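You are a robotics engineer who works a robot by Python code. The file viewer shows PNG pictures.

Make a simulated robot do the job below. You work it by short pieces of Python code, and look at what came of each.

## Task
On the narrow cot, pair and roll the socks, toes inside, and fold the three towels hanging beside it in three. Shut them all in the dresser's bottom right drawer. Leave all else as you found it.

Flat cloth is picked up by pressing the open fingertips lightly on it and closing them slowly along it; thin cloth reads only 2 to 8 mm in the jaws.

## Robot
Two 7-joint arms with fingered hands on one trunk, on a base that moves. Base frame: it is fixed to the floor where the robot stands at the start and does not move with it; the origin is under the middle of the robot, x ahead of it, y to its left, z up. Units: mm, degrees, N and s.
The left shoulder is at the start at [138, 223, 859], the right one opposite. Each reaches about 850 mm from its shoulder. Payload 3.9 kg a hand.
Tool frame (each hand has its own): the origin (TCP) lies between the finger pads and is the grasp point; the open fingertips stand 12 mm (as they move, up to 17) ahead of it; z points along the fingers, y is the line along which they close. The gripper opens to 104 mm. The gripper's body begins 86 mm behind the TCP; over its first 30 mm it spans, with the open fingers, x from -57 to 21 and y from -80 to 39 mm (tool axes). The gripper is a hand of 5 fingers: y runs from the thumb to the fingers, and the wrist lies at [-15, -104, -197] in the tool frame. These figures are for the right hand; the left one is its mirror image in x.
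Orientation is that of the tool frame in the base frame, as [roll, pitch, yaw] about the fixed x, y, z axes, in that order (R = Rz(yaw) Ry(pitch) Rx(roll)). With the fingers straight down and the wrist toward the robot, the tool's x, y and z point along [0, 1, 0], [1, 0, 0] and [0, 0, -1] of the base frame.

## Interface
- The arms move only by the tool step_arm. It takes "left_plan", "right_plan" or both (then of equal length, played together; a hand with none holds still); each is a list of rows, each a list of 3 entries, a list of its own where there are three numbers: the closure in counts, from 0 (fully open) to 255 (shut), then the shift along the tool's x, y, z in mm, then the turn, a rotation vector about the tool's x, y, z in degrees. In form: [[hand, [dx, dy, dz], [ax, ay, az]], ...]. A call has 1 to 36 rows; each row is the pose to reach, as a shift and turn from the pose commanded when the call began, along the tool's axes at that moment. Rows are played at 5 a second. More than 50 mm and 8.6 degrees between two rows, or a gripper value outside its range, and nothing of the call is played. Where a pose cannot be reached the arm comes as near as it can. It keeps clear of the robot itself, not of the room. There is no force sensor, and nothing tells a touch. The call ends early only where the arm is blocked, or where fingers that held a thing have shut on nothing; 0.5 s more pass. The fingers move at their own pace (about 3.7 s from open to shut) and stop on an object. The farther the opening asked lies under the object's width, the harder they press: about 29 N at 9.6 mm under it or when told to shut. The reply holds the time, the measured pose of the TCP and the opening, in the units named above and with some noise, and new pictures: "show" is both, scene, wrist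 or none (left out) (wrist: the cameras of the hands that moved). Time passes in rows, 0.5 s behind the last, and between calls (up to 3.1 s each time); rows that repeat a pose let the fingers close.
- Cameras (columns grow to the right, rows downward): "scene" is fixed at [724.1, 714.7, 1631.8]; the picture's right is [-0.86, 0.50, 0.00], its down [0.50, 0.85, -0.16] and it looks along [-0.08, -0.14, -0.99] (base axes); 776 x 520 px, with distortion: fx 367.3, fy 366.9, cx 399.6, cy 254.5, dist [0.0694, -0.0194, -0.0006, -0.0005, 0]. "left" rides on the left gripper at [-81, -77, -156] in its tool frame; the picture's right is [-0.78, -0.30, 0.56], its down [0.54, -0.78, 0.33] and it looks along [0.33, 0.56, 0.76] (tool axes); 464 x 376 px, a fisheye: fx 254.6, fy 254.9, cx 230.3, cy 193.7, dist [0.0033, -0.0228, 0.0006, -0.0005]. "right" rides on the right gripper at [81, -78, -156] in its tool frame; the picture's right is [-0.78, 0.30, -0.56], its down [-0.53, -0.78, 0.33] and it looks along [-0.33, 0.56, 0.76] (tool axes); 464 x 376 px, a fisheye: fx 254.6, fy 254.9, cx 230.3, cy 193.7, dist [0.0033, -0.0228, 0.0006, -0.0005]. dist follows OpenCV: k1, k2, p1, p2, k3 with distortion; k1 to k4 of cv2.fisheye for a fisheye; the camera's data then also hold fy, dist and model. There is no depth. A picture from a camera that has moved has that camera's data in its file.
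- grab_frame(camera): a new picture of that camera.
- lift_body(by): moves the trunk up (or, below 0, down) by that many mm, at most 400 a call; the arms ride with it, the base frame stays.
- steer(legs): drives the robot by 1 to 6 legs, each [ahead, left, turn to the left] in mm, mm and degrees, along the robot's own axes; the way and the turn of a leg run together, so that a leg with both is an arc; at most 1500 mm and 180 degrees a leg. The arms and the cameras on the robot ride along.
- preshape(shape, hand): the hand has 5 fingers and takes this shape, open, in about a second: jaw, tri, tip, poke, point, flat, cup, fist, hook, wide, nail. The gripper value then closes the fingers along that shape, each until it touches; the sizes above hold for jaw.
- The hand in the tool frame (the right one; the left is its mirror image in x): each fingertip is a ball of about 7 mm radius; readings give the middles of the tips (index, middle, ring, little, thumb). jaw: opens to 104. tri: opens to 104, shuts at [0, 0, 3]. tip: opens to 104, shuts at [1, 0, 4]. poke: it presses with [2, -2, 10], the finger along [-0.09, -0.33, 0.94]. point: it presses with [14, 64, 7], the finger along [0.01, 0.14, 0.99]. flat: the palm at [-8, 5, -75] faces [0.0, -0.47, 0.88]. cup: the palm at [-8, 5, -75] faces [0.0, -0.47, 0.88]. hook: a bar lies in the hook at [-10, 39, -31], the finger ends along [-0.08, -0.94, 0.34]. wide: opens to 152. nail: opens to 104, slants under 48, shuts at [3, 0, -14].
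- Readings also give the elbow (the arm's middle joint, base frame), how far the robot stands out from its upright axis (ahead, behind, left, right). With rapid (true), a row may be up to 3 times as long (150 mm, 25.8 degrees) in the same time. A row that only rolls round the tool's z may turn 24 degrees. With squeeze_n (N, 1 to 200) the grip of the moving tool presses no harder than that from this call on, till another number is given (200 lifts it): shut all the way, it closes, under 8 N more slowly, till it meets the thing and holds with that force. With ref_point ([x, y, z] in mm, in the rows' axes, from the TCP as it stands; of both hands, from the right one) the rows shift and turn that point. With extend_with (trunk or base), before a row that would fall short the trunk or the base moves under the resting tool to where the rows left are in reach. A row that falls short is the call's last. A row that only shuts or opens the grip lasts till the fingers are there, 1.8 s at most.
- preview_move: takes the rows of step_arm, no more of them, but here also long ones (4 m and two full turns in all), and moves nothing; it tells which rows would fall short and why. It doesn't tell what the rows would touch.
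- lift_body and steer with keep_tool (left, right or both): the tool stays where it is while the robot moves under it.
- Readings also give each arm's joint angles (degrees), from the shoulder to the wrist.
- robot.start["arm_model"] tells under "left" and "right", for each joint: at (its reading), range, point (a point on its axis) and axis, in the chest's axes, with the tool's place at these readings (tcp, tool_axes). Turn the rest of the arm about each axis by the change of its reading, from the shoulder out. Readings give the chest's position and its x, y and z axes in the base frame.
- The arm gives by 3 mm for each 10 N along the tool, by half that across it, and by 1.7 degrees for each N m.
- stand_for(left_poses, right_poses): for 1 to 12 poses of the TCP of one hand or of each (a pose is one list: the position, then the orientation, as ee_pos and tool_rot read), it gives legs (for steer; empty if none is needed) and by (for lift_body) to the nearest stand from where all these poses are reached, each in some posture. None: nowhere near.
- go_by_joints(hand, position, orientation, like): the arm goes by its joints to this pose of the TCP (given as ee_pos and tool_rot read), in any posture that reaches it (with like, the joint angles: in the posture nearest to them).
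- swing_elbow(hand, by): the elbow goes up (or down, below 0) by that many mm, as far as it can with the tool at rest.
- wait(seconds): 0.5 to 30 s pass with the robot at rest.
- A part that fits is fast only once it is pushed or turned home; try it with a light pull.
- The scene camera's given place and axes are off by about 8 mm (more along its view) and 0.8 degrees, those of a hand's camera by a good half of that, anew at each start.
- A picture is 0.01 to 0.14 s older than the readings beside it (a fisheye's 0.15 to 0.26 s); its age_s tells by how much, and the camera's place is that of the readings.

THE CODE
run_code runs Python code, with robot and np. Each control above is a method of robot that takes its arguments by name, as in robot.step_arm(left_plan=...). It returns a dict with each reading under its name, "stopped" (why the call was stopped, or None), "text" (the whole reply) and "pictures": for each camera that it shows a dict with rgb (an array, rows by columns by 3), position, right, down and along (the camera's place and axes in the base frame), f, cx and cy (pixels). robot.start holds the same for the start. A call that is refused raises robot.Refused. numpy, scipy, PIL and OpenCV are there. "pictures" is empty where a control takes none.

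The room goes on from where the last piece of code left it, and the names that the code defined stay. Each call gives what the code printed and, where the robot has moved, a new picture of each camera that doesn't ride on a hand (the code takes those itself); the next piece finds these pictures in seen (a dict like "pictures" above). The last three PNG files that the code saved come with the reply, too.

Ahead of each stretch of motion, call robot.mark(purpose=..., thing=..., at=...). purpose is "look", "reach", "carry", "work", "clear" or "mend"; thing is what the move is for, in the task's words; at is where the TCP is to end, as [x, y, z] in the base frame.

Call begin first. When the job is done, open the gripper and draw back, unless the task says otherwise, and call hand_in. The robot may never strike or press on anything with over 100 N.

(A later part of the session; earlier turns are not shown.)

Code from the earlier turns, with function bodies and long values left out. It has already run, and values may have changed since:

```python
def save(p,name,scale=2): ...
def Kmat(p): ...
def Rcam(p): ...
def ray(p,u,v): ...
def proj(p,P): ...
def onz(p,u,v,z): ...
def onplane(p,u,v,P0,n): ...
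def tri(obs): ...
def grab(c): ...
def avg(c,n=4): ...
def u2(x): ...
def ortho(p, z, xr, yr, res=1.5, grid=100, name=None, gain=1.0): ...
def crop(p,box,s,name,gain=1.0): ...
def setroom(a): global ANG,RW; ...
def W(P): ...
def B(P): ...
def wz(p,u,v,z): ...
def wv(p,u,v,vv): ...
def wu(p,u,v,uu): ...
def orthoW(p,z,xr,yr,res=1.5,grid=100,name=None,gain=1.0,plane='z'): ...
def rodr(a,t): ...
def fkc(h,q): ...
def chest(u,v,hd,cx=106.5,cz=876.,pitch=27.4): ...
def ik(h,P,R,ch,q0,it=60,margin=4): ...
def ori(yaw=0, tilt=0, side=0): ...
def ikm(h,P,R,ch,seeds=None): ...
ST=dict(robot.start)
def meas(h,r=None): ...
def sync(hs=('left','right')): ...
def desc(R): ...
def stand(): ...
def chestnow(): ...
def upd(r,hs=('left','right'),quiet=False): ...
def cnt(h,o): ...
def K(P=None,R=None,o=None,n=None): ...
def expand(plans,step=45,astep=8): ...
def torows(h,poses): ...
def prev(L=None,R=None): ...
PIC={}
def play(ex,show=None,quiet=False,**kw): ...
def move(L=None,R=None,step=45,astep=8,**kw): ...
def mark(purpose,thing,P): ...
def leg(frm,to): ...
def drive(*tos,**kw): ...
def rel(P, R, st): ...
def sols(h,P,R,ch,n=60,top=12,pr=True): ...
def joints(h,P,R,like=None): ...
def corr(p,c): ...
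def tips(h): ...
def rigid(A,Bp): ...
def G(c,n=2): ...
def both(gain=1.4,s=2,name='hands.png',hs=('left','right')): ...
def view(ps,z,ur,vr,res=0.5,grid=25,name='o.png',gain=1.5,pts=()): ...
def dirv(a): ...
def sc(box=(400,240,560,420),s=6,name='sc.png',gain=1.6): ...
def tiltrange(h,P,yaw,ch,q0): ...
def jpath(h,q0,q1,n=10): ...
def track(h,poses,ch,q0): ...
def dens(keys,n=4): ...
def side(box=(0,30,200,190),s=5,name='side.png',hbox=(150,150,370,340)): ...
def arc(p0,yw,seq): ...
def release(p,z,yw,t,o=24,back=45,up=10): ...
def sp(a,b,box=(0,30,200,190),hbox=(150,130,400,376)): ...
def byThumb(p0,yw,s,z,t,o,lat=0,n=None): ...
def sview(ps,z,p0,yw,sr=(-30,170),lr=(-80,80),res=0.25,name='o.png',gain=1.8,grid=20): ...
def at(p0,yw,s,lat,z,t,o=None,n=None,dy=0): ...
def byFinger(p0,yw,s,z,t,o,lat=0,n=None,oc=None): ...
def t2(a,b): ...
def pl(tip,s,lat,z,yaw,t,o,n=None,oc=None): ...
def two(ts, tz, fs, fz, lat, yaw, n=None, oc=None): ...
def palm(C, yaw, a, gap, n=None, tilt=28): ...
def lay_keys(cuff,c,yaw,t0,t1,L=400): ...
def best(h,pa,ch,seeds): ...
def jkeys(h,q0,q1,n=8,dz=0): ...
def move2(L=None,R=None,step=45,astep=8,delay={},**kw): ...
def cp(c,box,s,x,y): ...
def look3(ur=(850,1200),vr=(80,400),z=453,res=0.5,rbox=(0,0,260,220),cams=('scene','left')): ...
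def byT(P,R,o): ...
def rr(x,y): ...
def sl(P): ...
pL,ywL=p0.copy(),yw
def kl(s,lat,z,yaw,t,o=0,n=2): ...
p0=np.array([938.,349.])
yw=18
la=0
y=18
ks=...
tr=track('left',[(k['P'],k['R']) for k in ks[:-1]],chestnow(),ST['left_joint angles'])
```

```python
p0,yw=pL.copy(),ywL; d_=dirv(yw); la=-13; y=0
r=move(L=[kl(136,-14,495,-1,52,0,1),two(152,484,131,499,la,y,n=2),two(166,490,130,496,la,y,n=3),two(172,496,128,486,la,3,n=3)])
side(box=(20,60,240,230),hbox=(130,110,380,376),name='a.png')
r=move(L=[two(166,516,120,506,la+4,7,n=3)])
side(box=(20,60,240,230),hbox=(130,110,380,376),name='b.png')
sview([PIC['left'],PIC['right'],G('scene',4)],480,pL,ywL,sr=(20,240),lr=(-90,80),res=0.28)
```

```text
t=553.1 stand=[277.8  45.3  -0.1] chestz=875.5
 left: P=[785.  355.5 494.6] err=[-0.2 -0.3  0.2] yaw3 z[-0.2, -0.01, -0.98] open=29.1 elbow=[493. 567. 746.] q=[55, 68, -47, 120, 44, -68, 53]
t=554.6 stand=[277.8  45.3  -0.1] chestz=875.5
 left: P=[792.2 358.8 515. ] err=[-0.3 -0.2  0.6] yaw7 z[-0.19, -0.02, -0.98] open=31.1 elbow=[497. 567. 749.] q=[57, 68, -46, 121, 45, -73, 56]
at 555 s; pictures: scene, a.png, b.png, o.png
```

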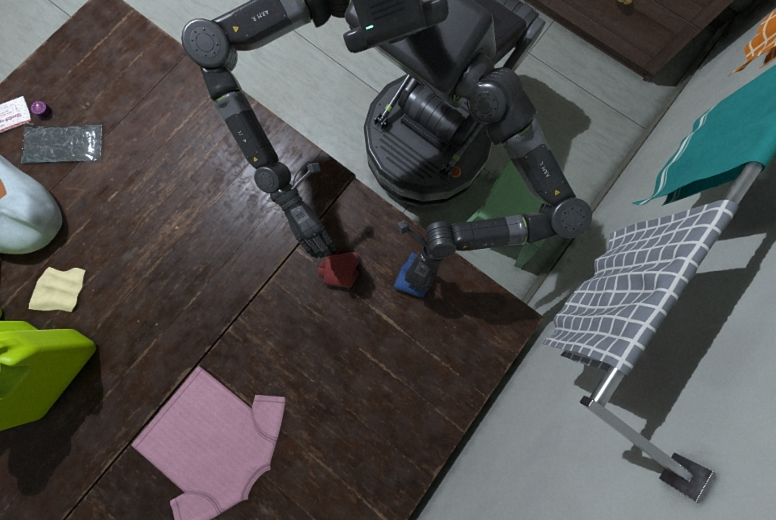

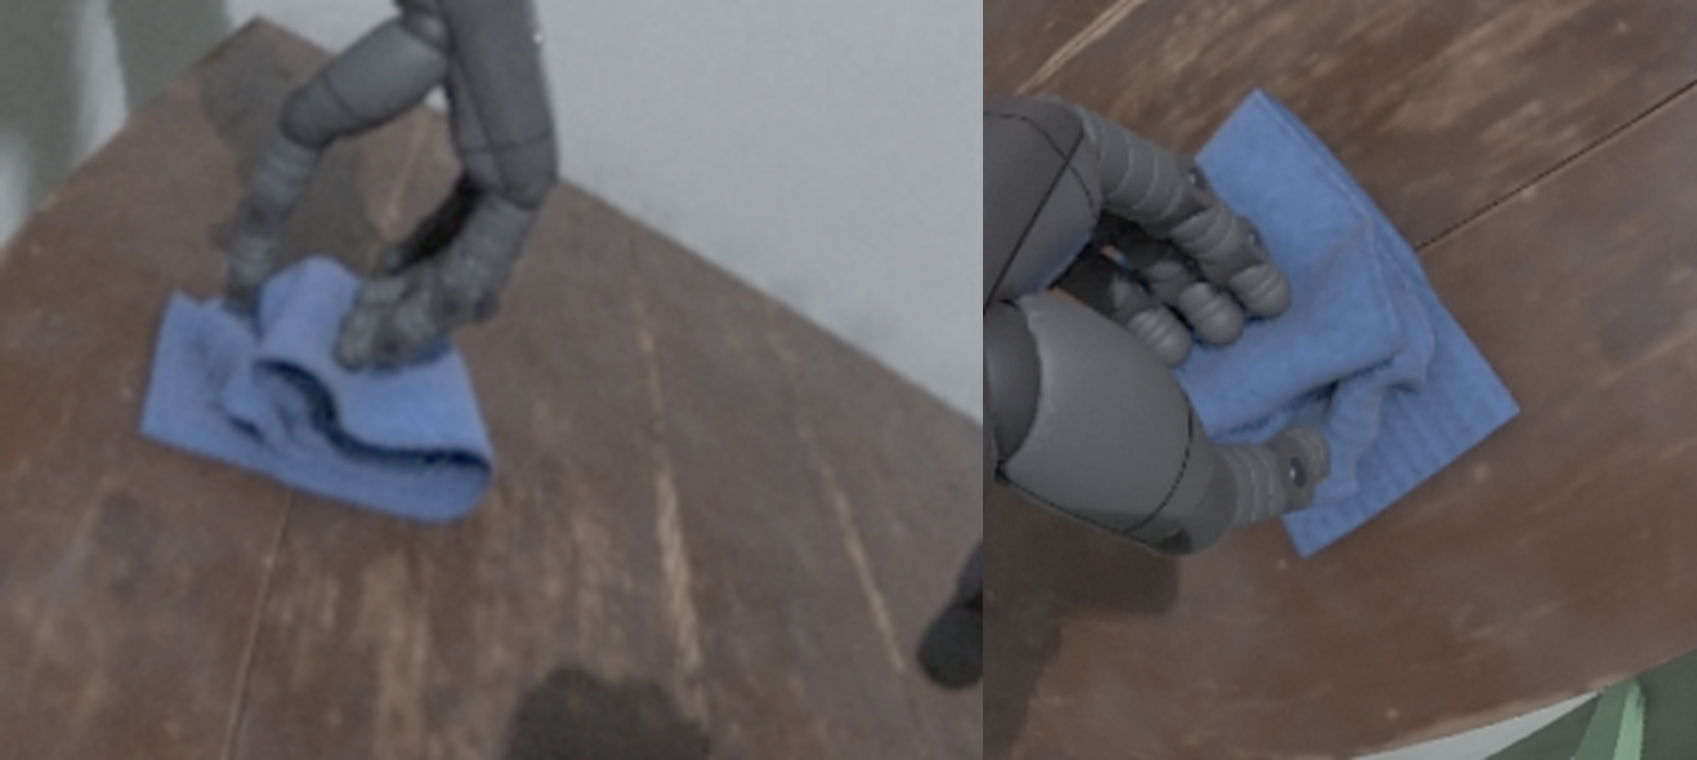

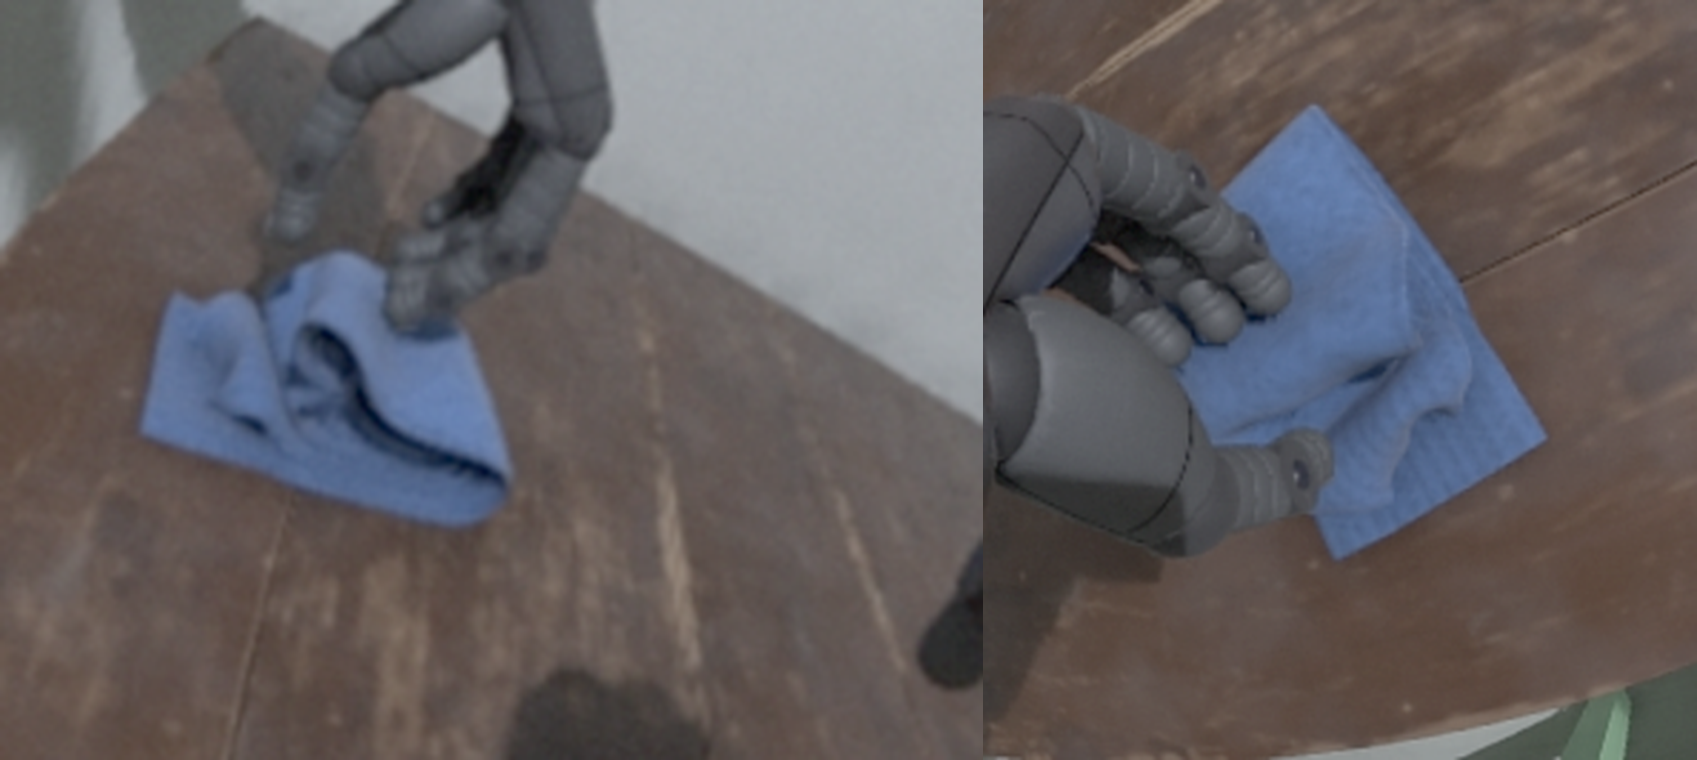

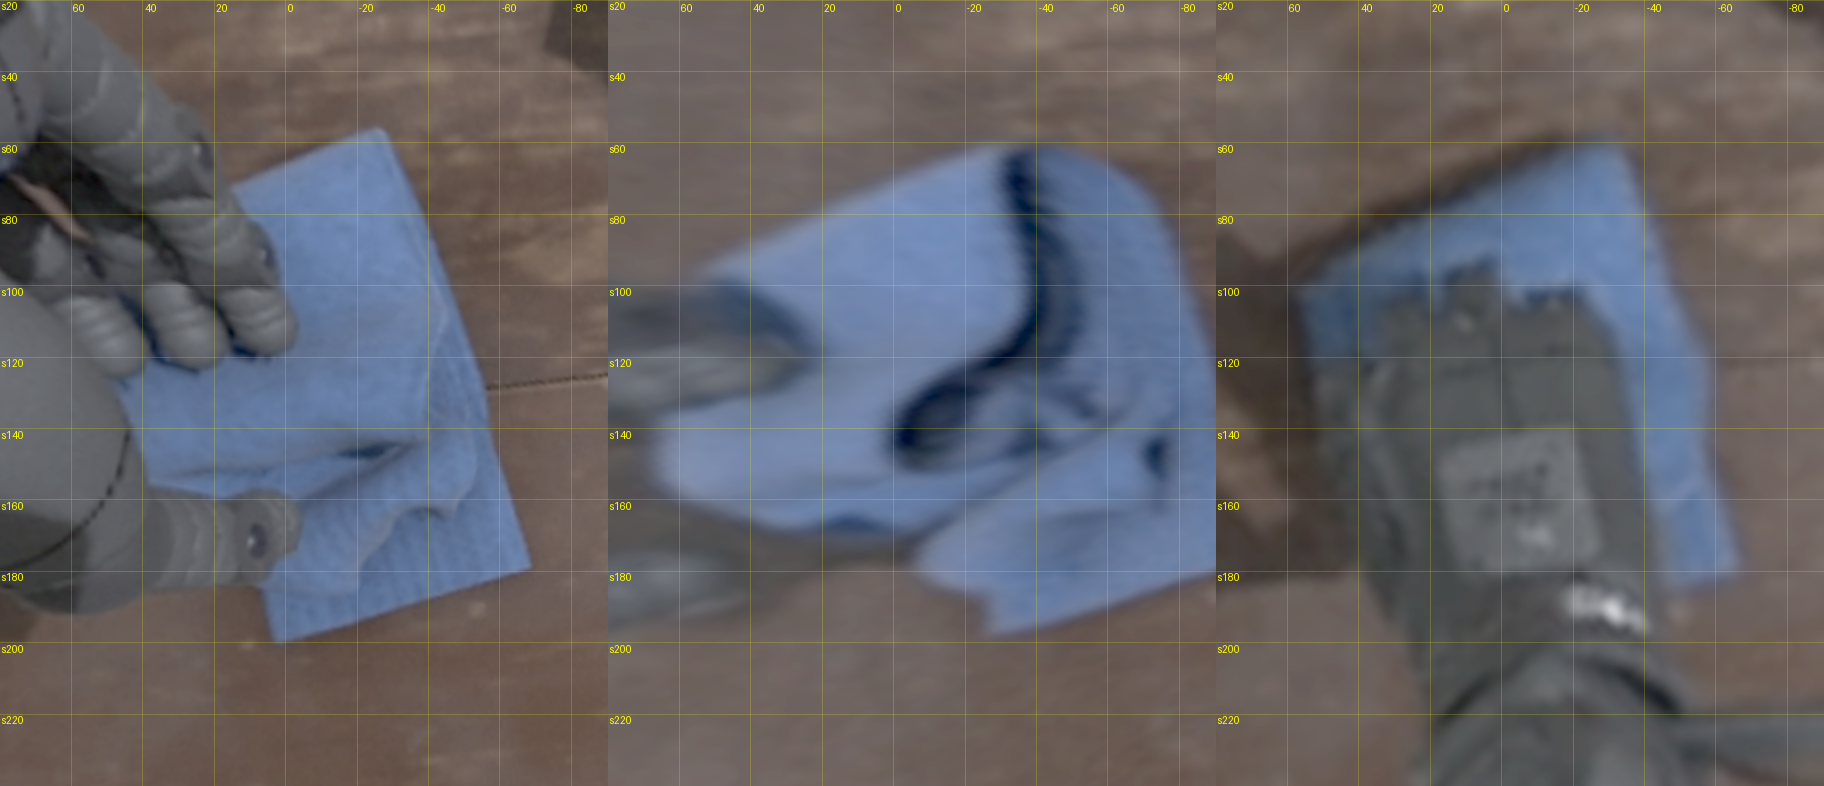

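```python
p0=np.array([858.,372.]); yw=15; d_=dirv(yw); la=2; y=15
ks=[two(62,520,4,508,la,12,n=2),two(57,512,-17,484,la,y,n=2),two(56,492,-17,456.5,la,y,n=3),two(56,486,2,456.5,la,y,n=3),two(56,484,26,457.5,la,y,n=4),pl('c',42,la,473,y,-40,0,n=3),K(n=2)]
ks2=[pl('c',42,la,490,y,-22,0),pl('c',52,la,503,y,5,0),pl('c',72,la,506,y,32,0),pl('c',92,la,497,y,54,0)]
r=prev(L=ks[:-1]+ks2)
print(track('left',[(k['P'],k['R']) for k in ks[:-1]+ks2],chestnow(),ST['left_joint angles'])[:3])
if 'every row' in r['text']:
    mark('work','blue socks',ks[-2]['P'])
    r=move(L=ks,squeeze_n=18)
    side(box=(20,60,240,230),hbox=(130,110,380,376),name='a.png')
```

```text
every row is in reach
left fingertips at the last pose, as now bent (base frame): [[598.0, 618.0, 513.0], [588.0, 632.0, 514.0], [575.0, 644.0, 515.0], [559.0, 650.0, 524.0], [572.0, 606.0, 476.0]]
(0, 14, 564)
t=559.1 stand=[277.8  45.3  -0.1] chestz=875.5
 left: P=[817.4 363.  474. ] err=[ 0.5 -0.1  1. ] yaw15 z[-0.62, -0.17, -0.77] open=13.8 elbow=[577. 508. 702.] q=[69, 50, -47, 88, 63, -93, 42]
at 560 s; pictures: scene, a.png
```

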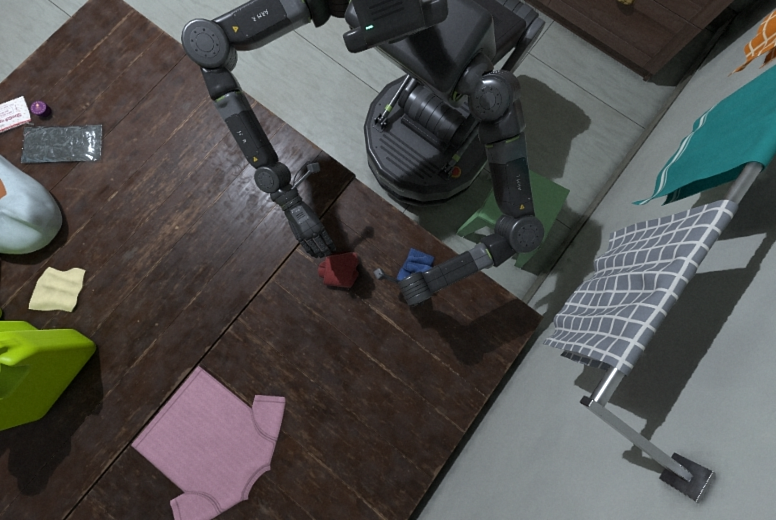

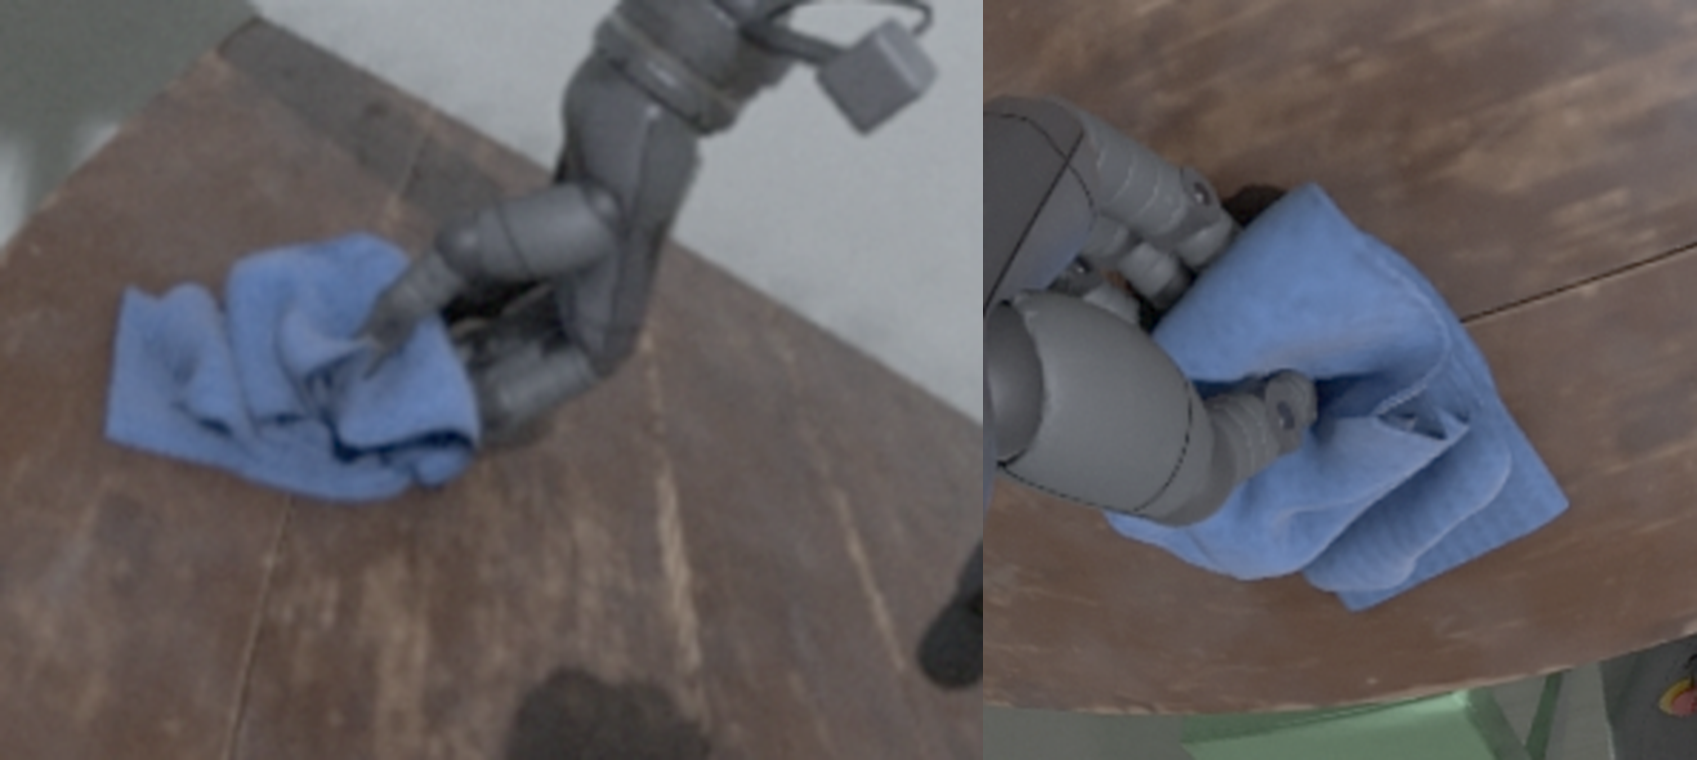

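```python
r=move(L=[pl('c',44,la,490,y,-22,0),pl('c',54,la,506,y,5,0),pl('c',70,la,514,y,32,0),pl('c',88,la,511,y,50,0)])
side(box=(20,60,240,230),hbox=(130,110,380,376),name='b.png')
sview([PIC['right'],G('scene',4)],465,p0,yw,sr=(-20,200),lr=(-90,80),res=0.25)
```

```text
t=562.9 stand=[277.8  45.3  -0.1] chestz=876.0
 left: P=[771.9 350.3 511.2] err=[-0.6 -0.8  0.2] yaw15 z[0.74, 0.2, -0.64] open=13.6 elbow=[417. 546. 687.] q=[23, 61, -56, 124, -65, -76, 111]
at 565 s; pictures: scene, b.png, o.png
```

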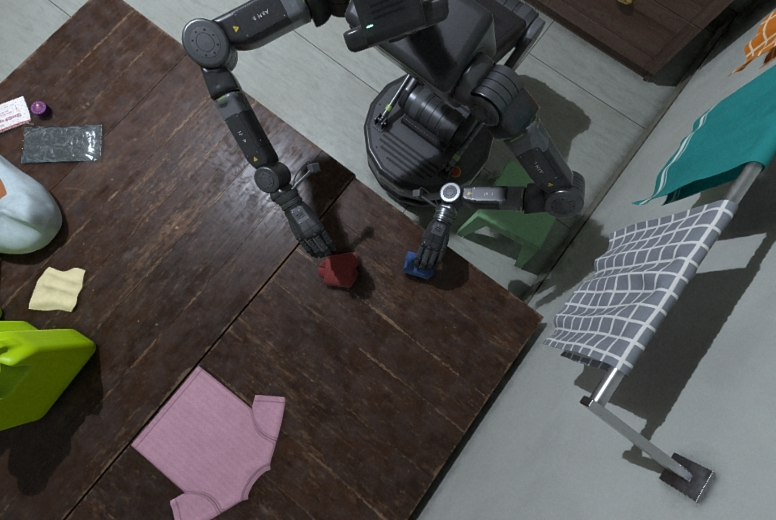

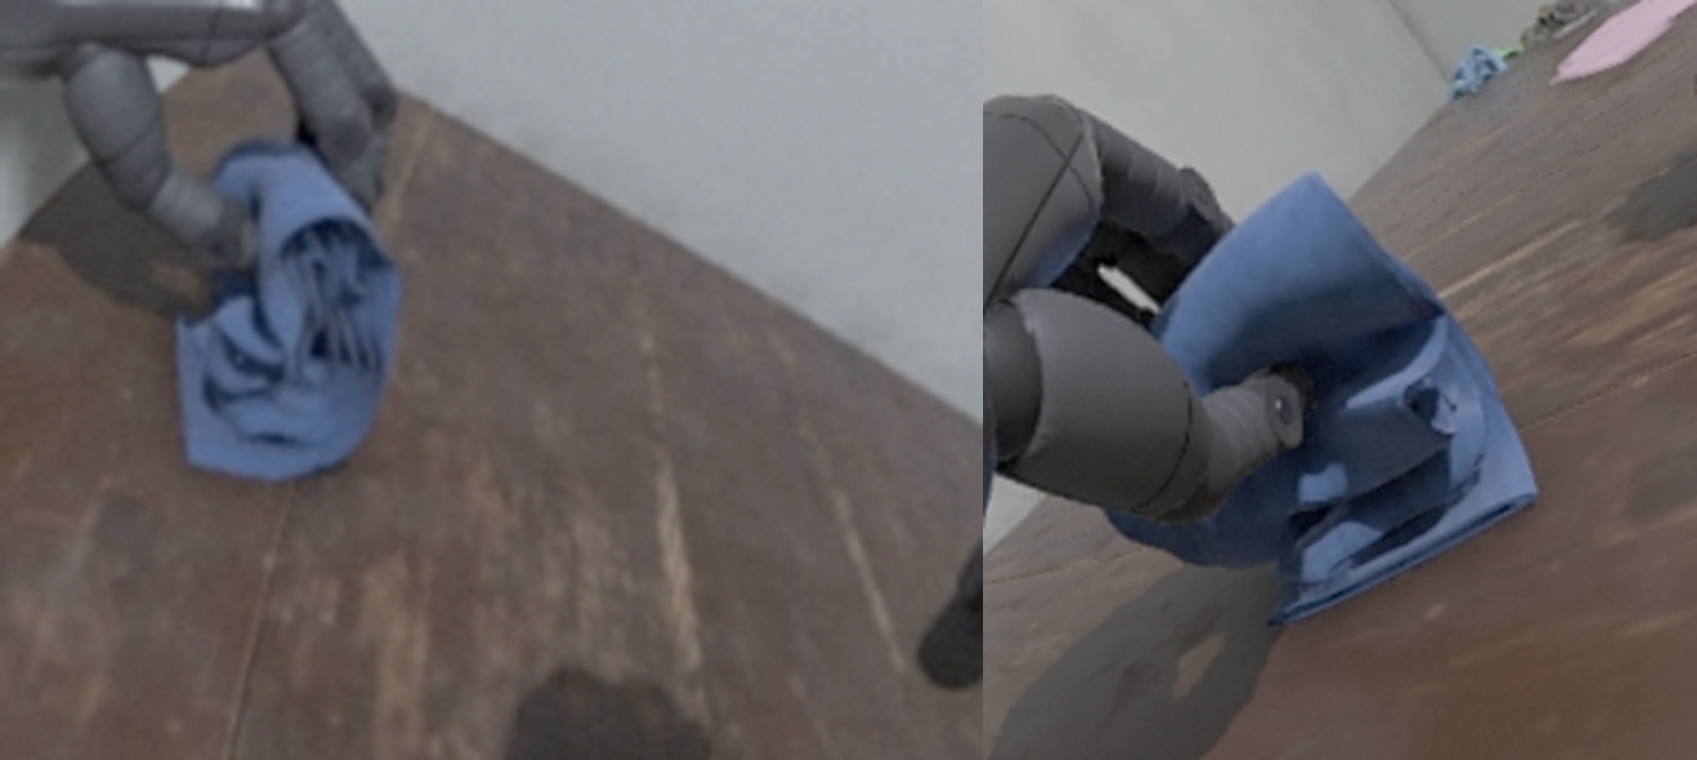

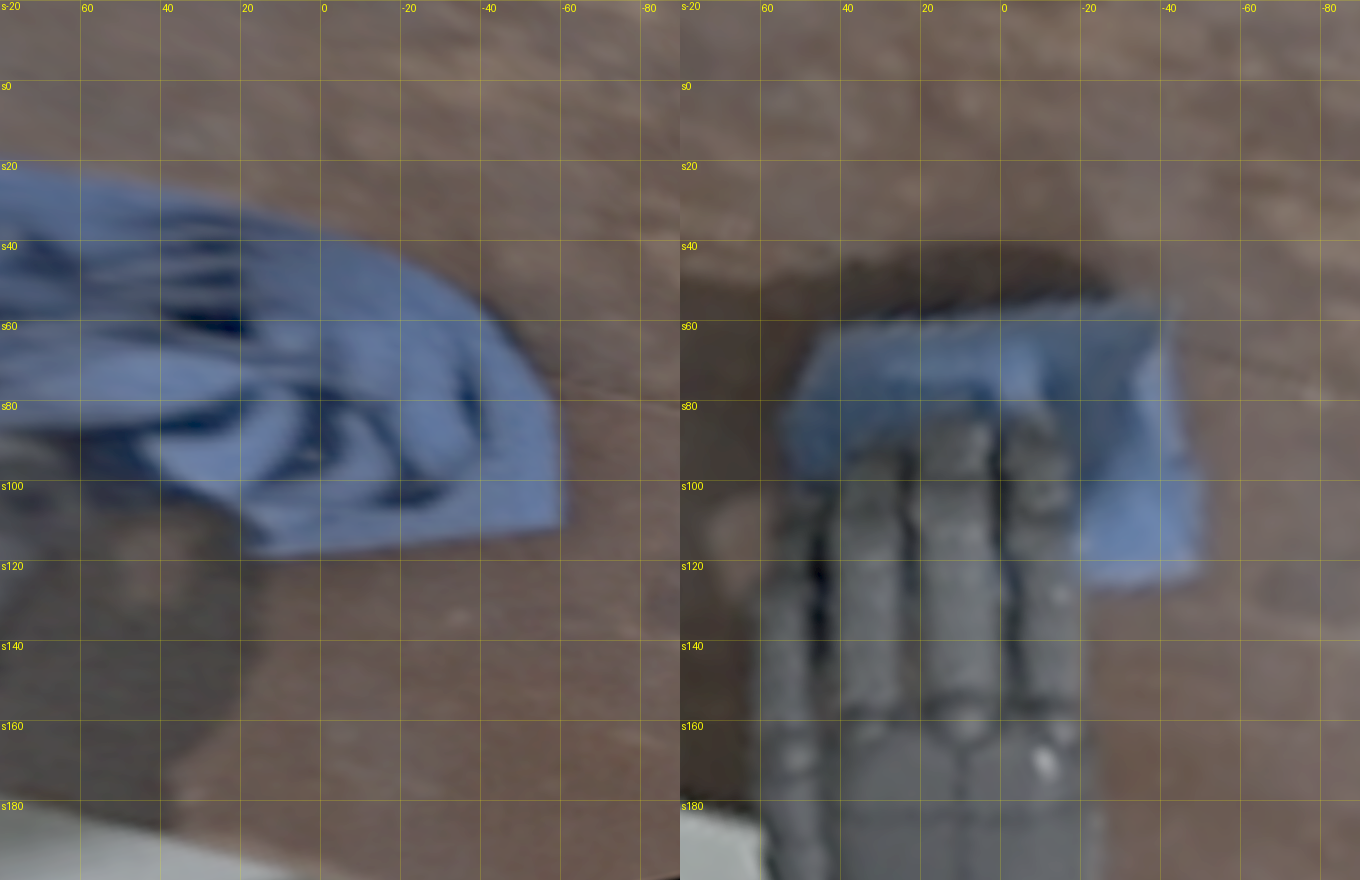

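```python
la=-1
r=move(L=[pl('c',106,0,504,y,55,0),pl('c',117,la,492,y,56,0),two(132,474,111,498,la,y,n=2),two(152,474,114,500,la,y,n=3),two(168,484,116,494,la,y,n=3),two(170,490,116,486,la,y,n=2)],squeeze_n=25)
side(box=(0,60,220,230),hbox=(130,110,380,376),name='a.png')
r=move(L=[two(160,530,108,522,la+4,y,n=3)])
side(box=(0,60,220,230),hbox=(130,110,380,376),name='b.png')
sview([PIC['left'],PIC['right'],G('scene',4)],478,p0,yw,sr=(20,200),lr=(-80,80),res=0.28)
```

```text
t=567.3 stand=[277.8  45.3  -0.1] chestz=876.9
 left: P=[720.7 333.8 491.8] err=[ 0.4 -0.3  0.3] yaw15 z[-0.05, -0.01, -1.0] open=40.0 elbow=[456. 571. 742.] q=[38, 70, -45, 137, 19, -76, 80]
t=568.6 stand=[277.8  45.3  -0.1] chestz=876.9
 left: P=[727.7 339.8 530.1] err=[-0.6 -0.5  0.6] yaw15 z[-0.13, -0.03, -0.99] open=39.2 elbow=[466. 576. 760.] q=[45, 73, -40, 138, 34, -80, 75]
at 569 s; pictures: scene, a.png, b.png, o.png
```

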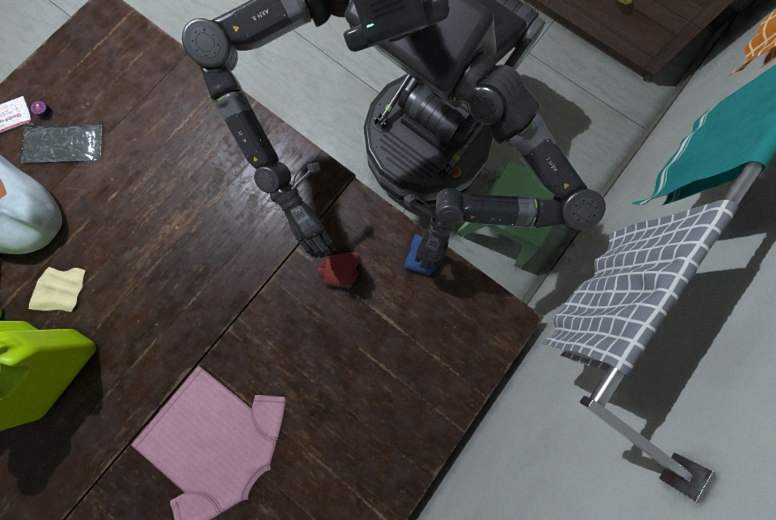

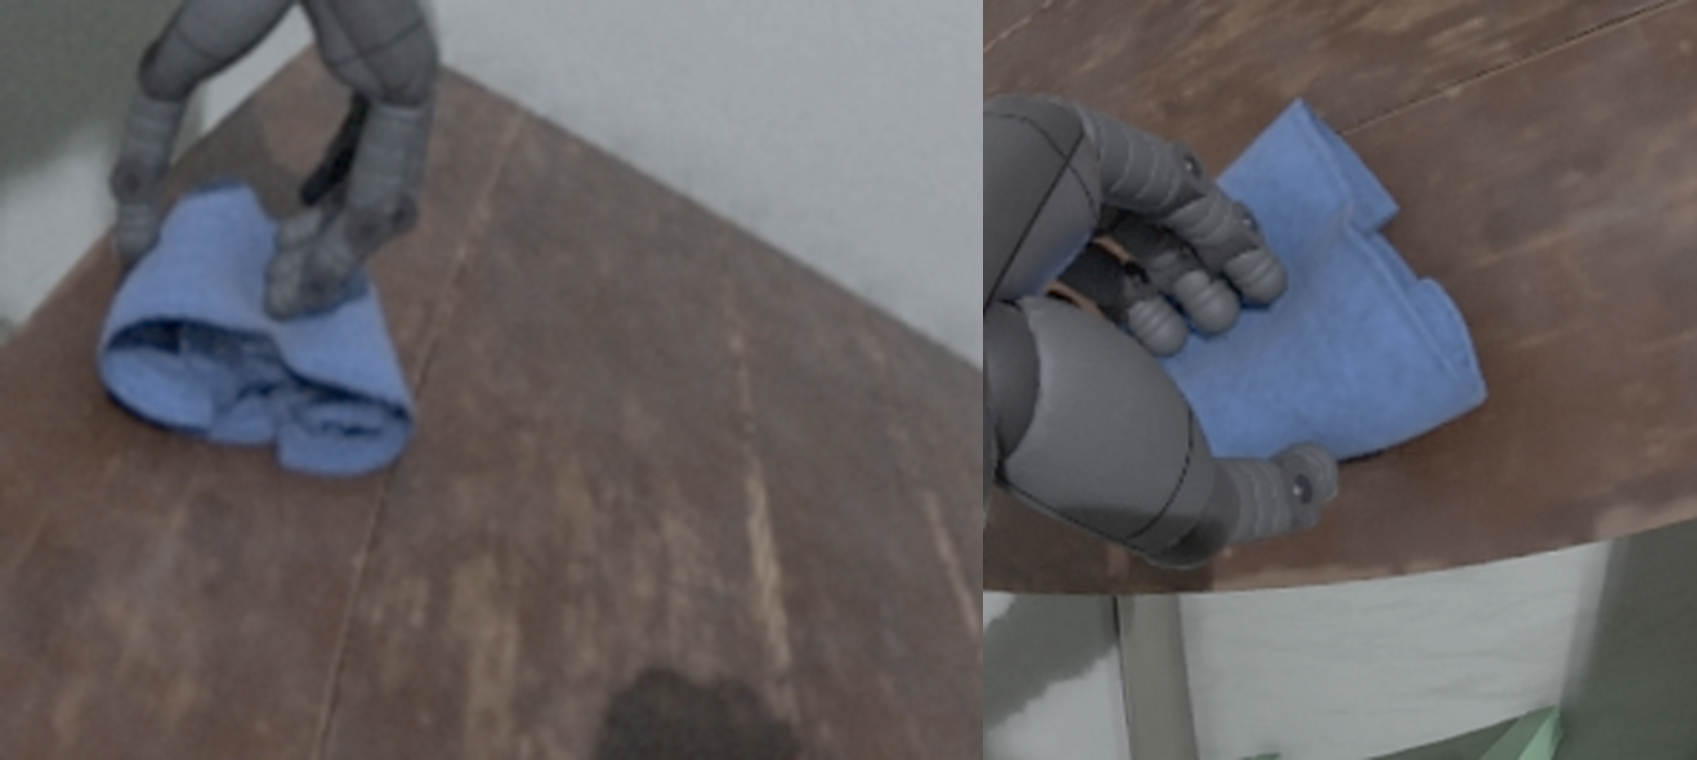

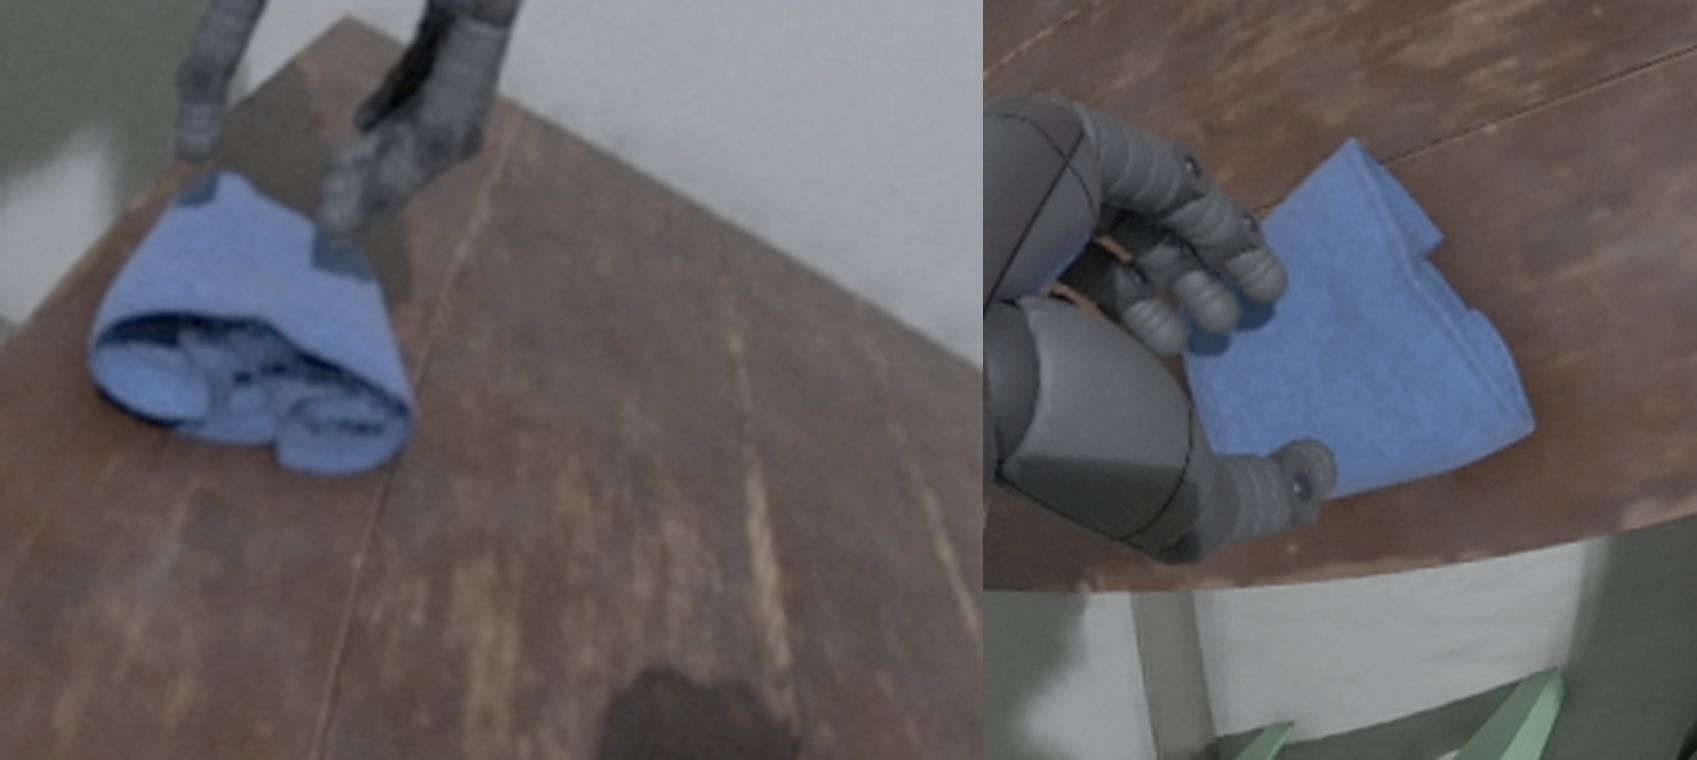

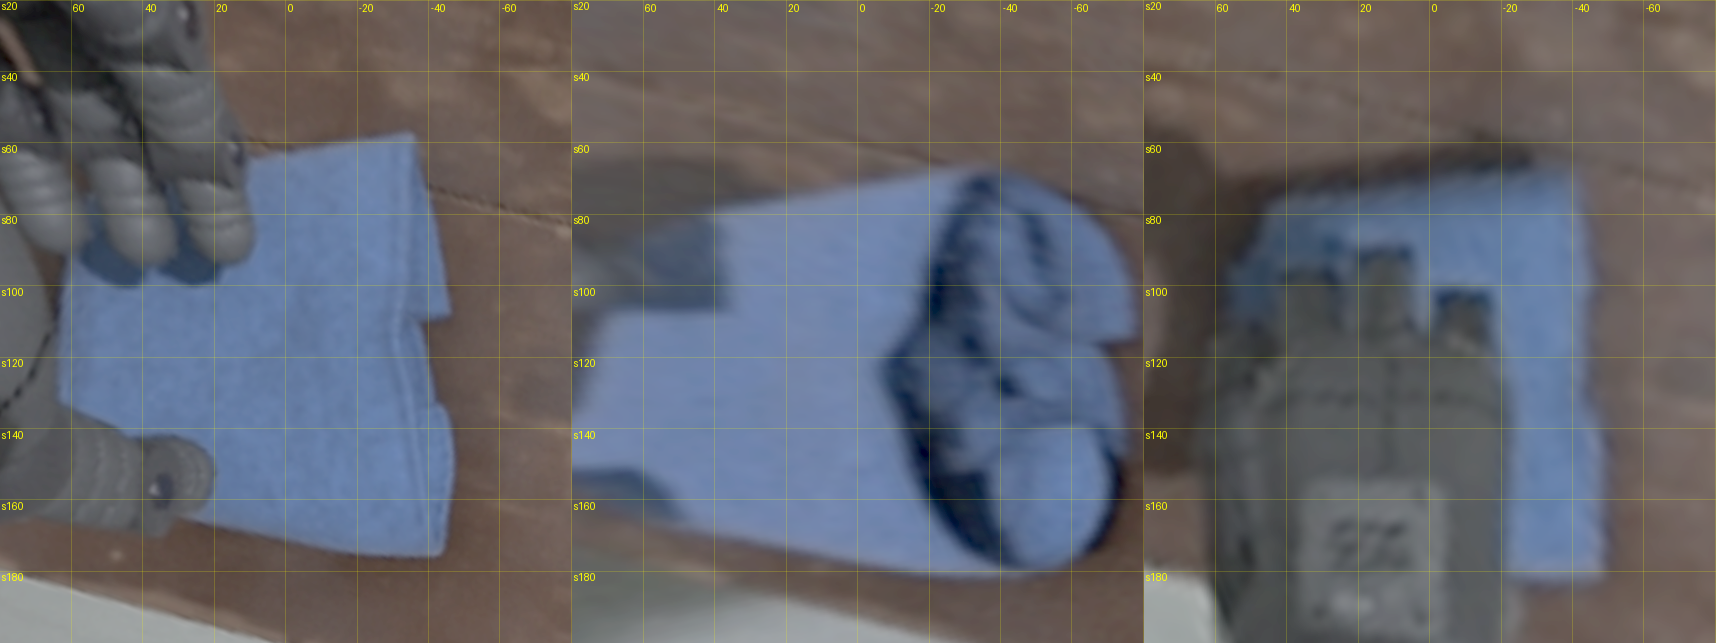

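```python
for c in ('left','right','scene'): PIC[c]=G(c,4)
view([PIC['scene'],PIC['right']],472,(640,1060),(40,440),res=0.5,grid=50)
crop(PIC['right'],(90,210,260,350),6,'a.png',1.6)
```

```text
at 569 s; pictures: o.png, a.png
```

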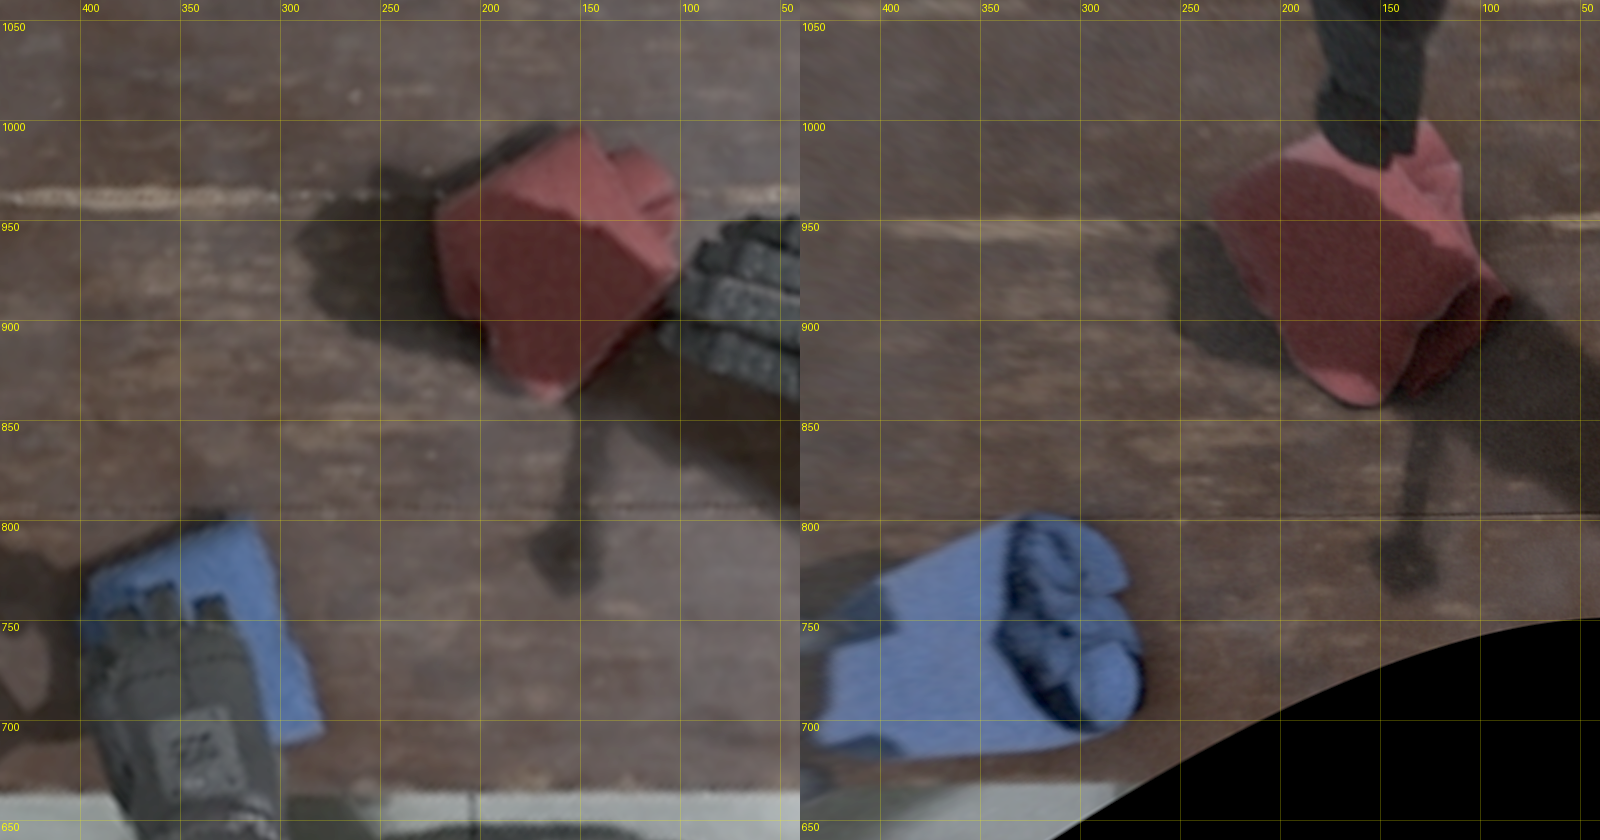

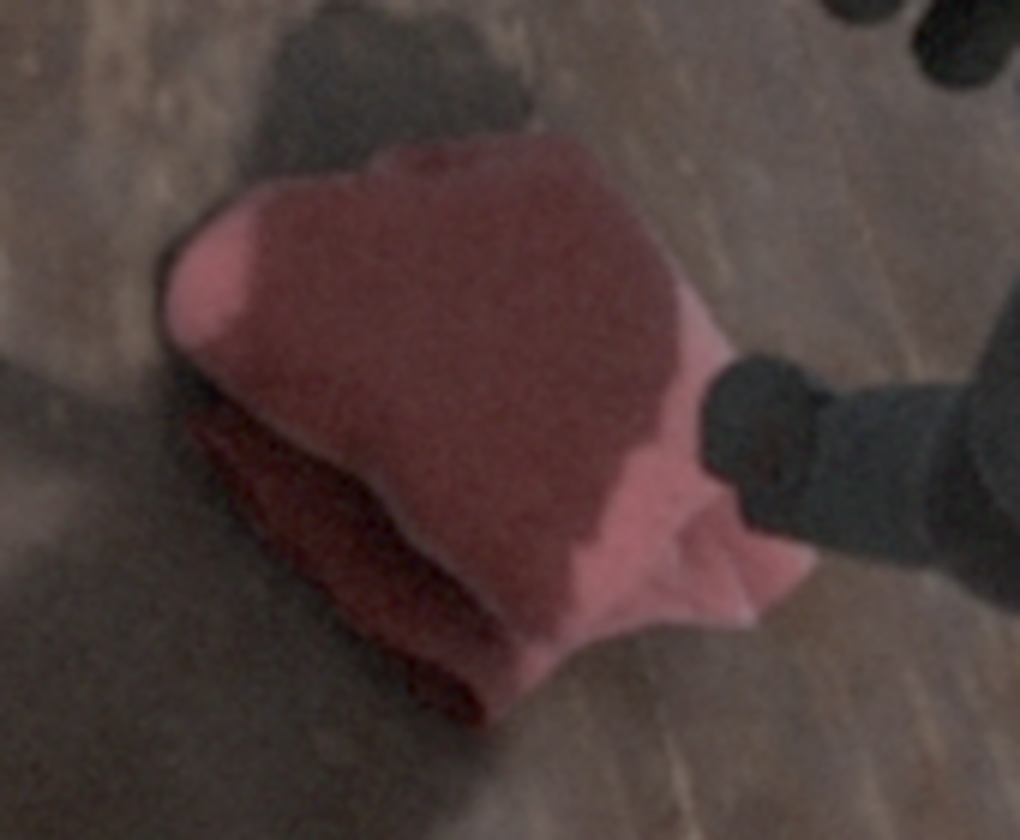

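```python
RL=ori(14,0); RR=ori(33,0)
L1=[K((743,338,505),RL,32,2),K((743,338,491),RL,32,2)]
R1=[K((925,160,520),RR,36),K((928,166,484),RR,36,3)]
L2=[K((880,355,491),RL,32),K((1030,385,491),ori(10,0),32)]
R2=[K((975,145,484),ori(27,0),36),K((1025,115,484),ori(20,0),36)]
r=prev(L=L1+L2,R=R1+R2)
if 'every row' in r['text']:
    mark('reach','sock rolls',(928,166,484))
    r=move2(L=L1,R=R1,delay={'left':4})
    mark('carry','sock rolls',(1125,115,484))
    r=move(L=L2[:1],R=R2[:1],step=25)
    both()
```

```text
every row is in reach
left fingertips at the last pose, as now bent (base frame): [[835.0, 752.0, 488.0], [827.0, 767.0, 488.0], [818.0, 781.0, 492.0], [812.0, 795.0, 504.0], [787.0, 729.0, 488.0]]
right fingertips at the last pose, as now bent (base frame): [[924.0, 515.0, 481.0], [935.0, 503.0, 481.0], [947.0, 491.0, 485.0], [958.0, 481.0, 497.0], [885.0, 471.0, 482.0]]
t=571.1 stand=[277.8  45.3  -0.1] chestz=876.3
 left: P=[742.7 337.5 491.5] err=[-0.3 -0.5  0.5] yaw14 z[0.0, 0.0, -1.0] open=32.0 elbow=[462. 569. 738.] q=[40, 70, -46, 135, 17, -74, 79]
 right: P=[927.6 166.4 484.9] err=[-0.4  0.4  0.9] yaw33 z[0.0, 0.0, -1.0] open=36.2 elbow=[ 742. -158.  816.] q=[111, -1, -116, 70, 56, -39, 63]
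t=573.1 stand=[277.8  45.3  -0.1] chestz=875.8
 left: P=[879.8 354.4 491.9] err=[-0.2 -0.6  0.9] yaw14 z[-0.0, -0.0, -1.0] open=32.3 elbow=[533. 529. 696.] q=[58, 55, -46, 109, 28, -71, 60]
 right: P=[975.4 145.1 485.2] err=[0.4 0.1 1.2] yaw27 z[0.0, 0.0, -1.0] open=35.9 elbow=[ 739. -156.  801.] q=[108, -1, -111, 61, 59, -40, 57]
at 573 s; pictures: scene, hands.png
```

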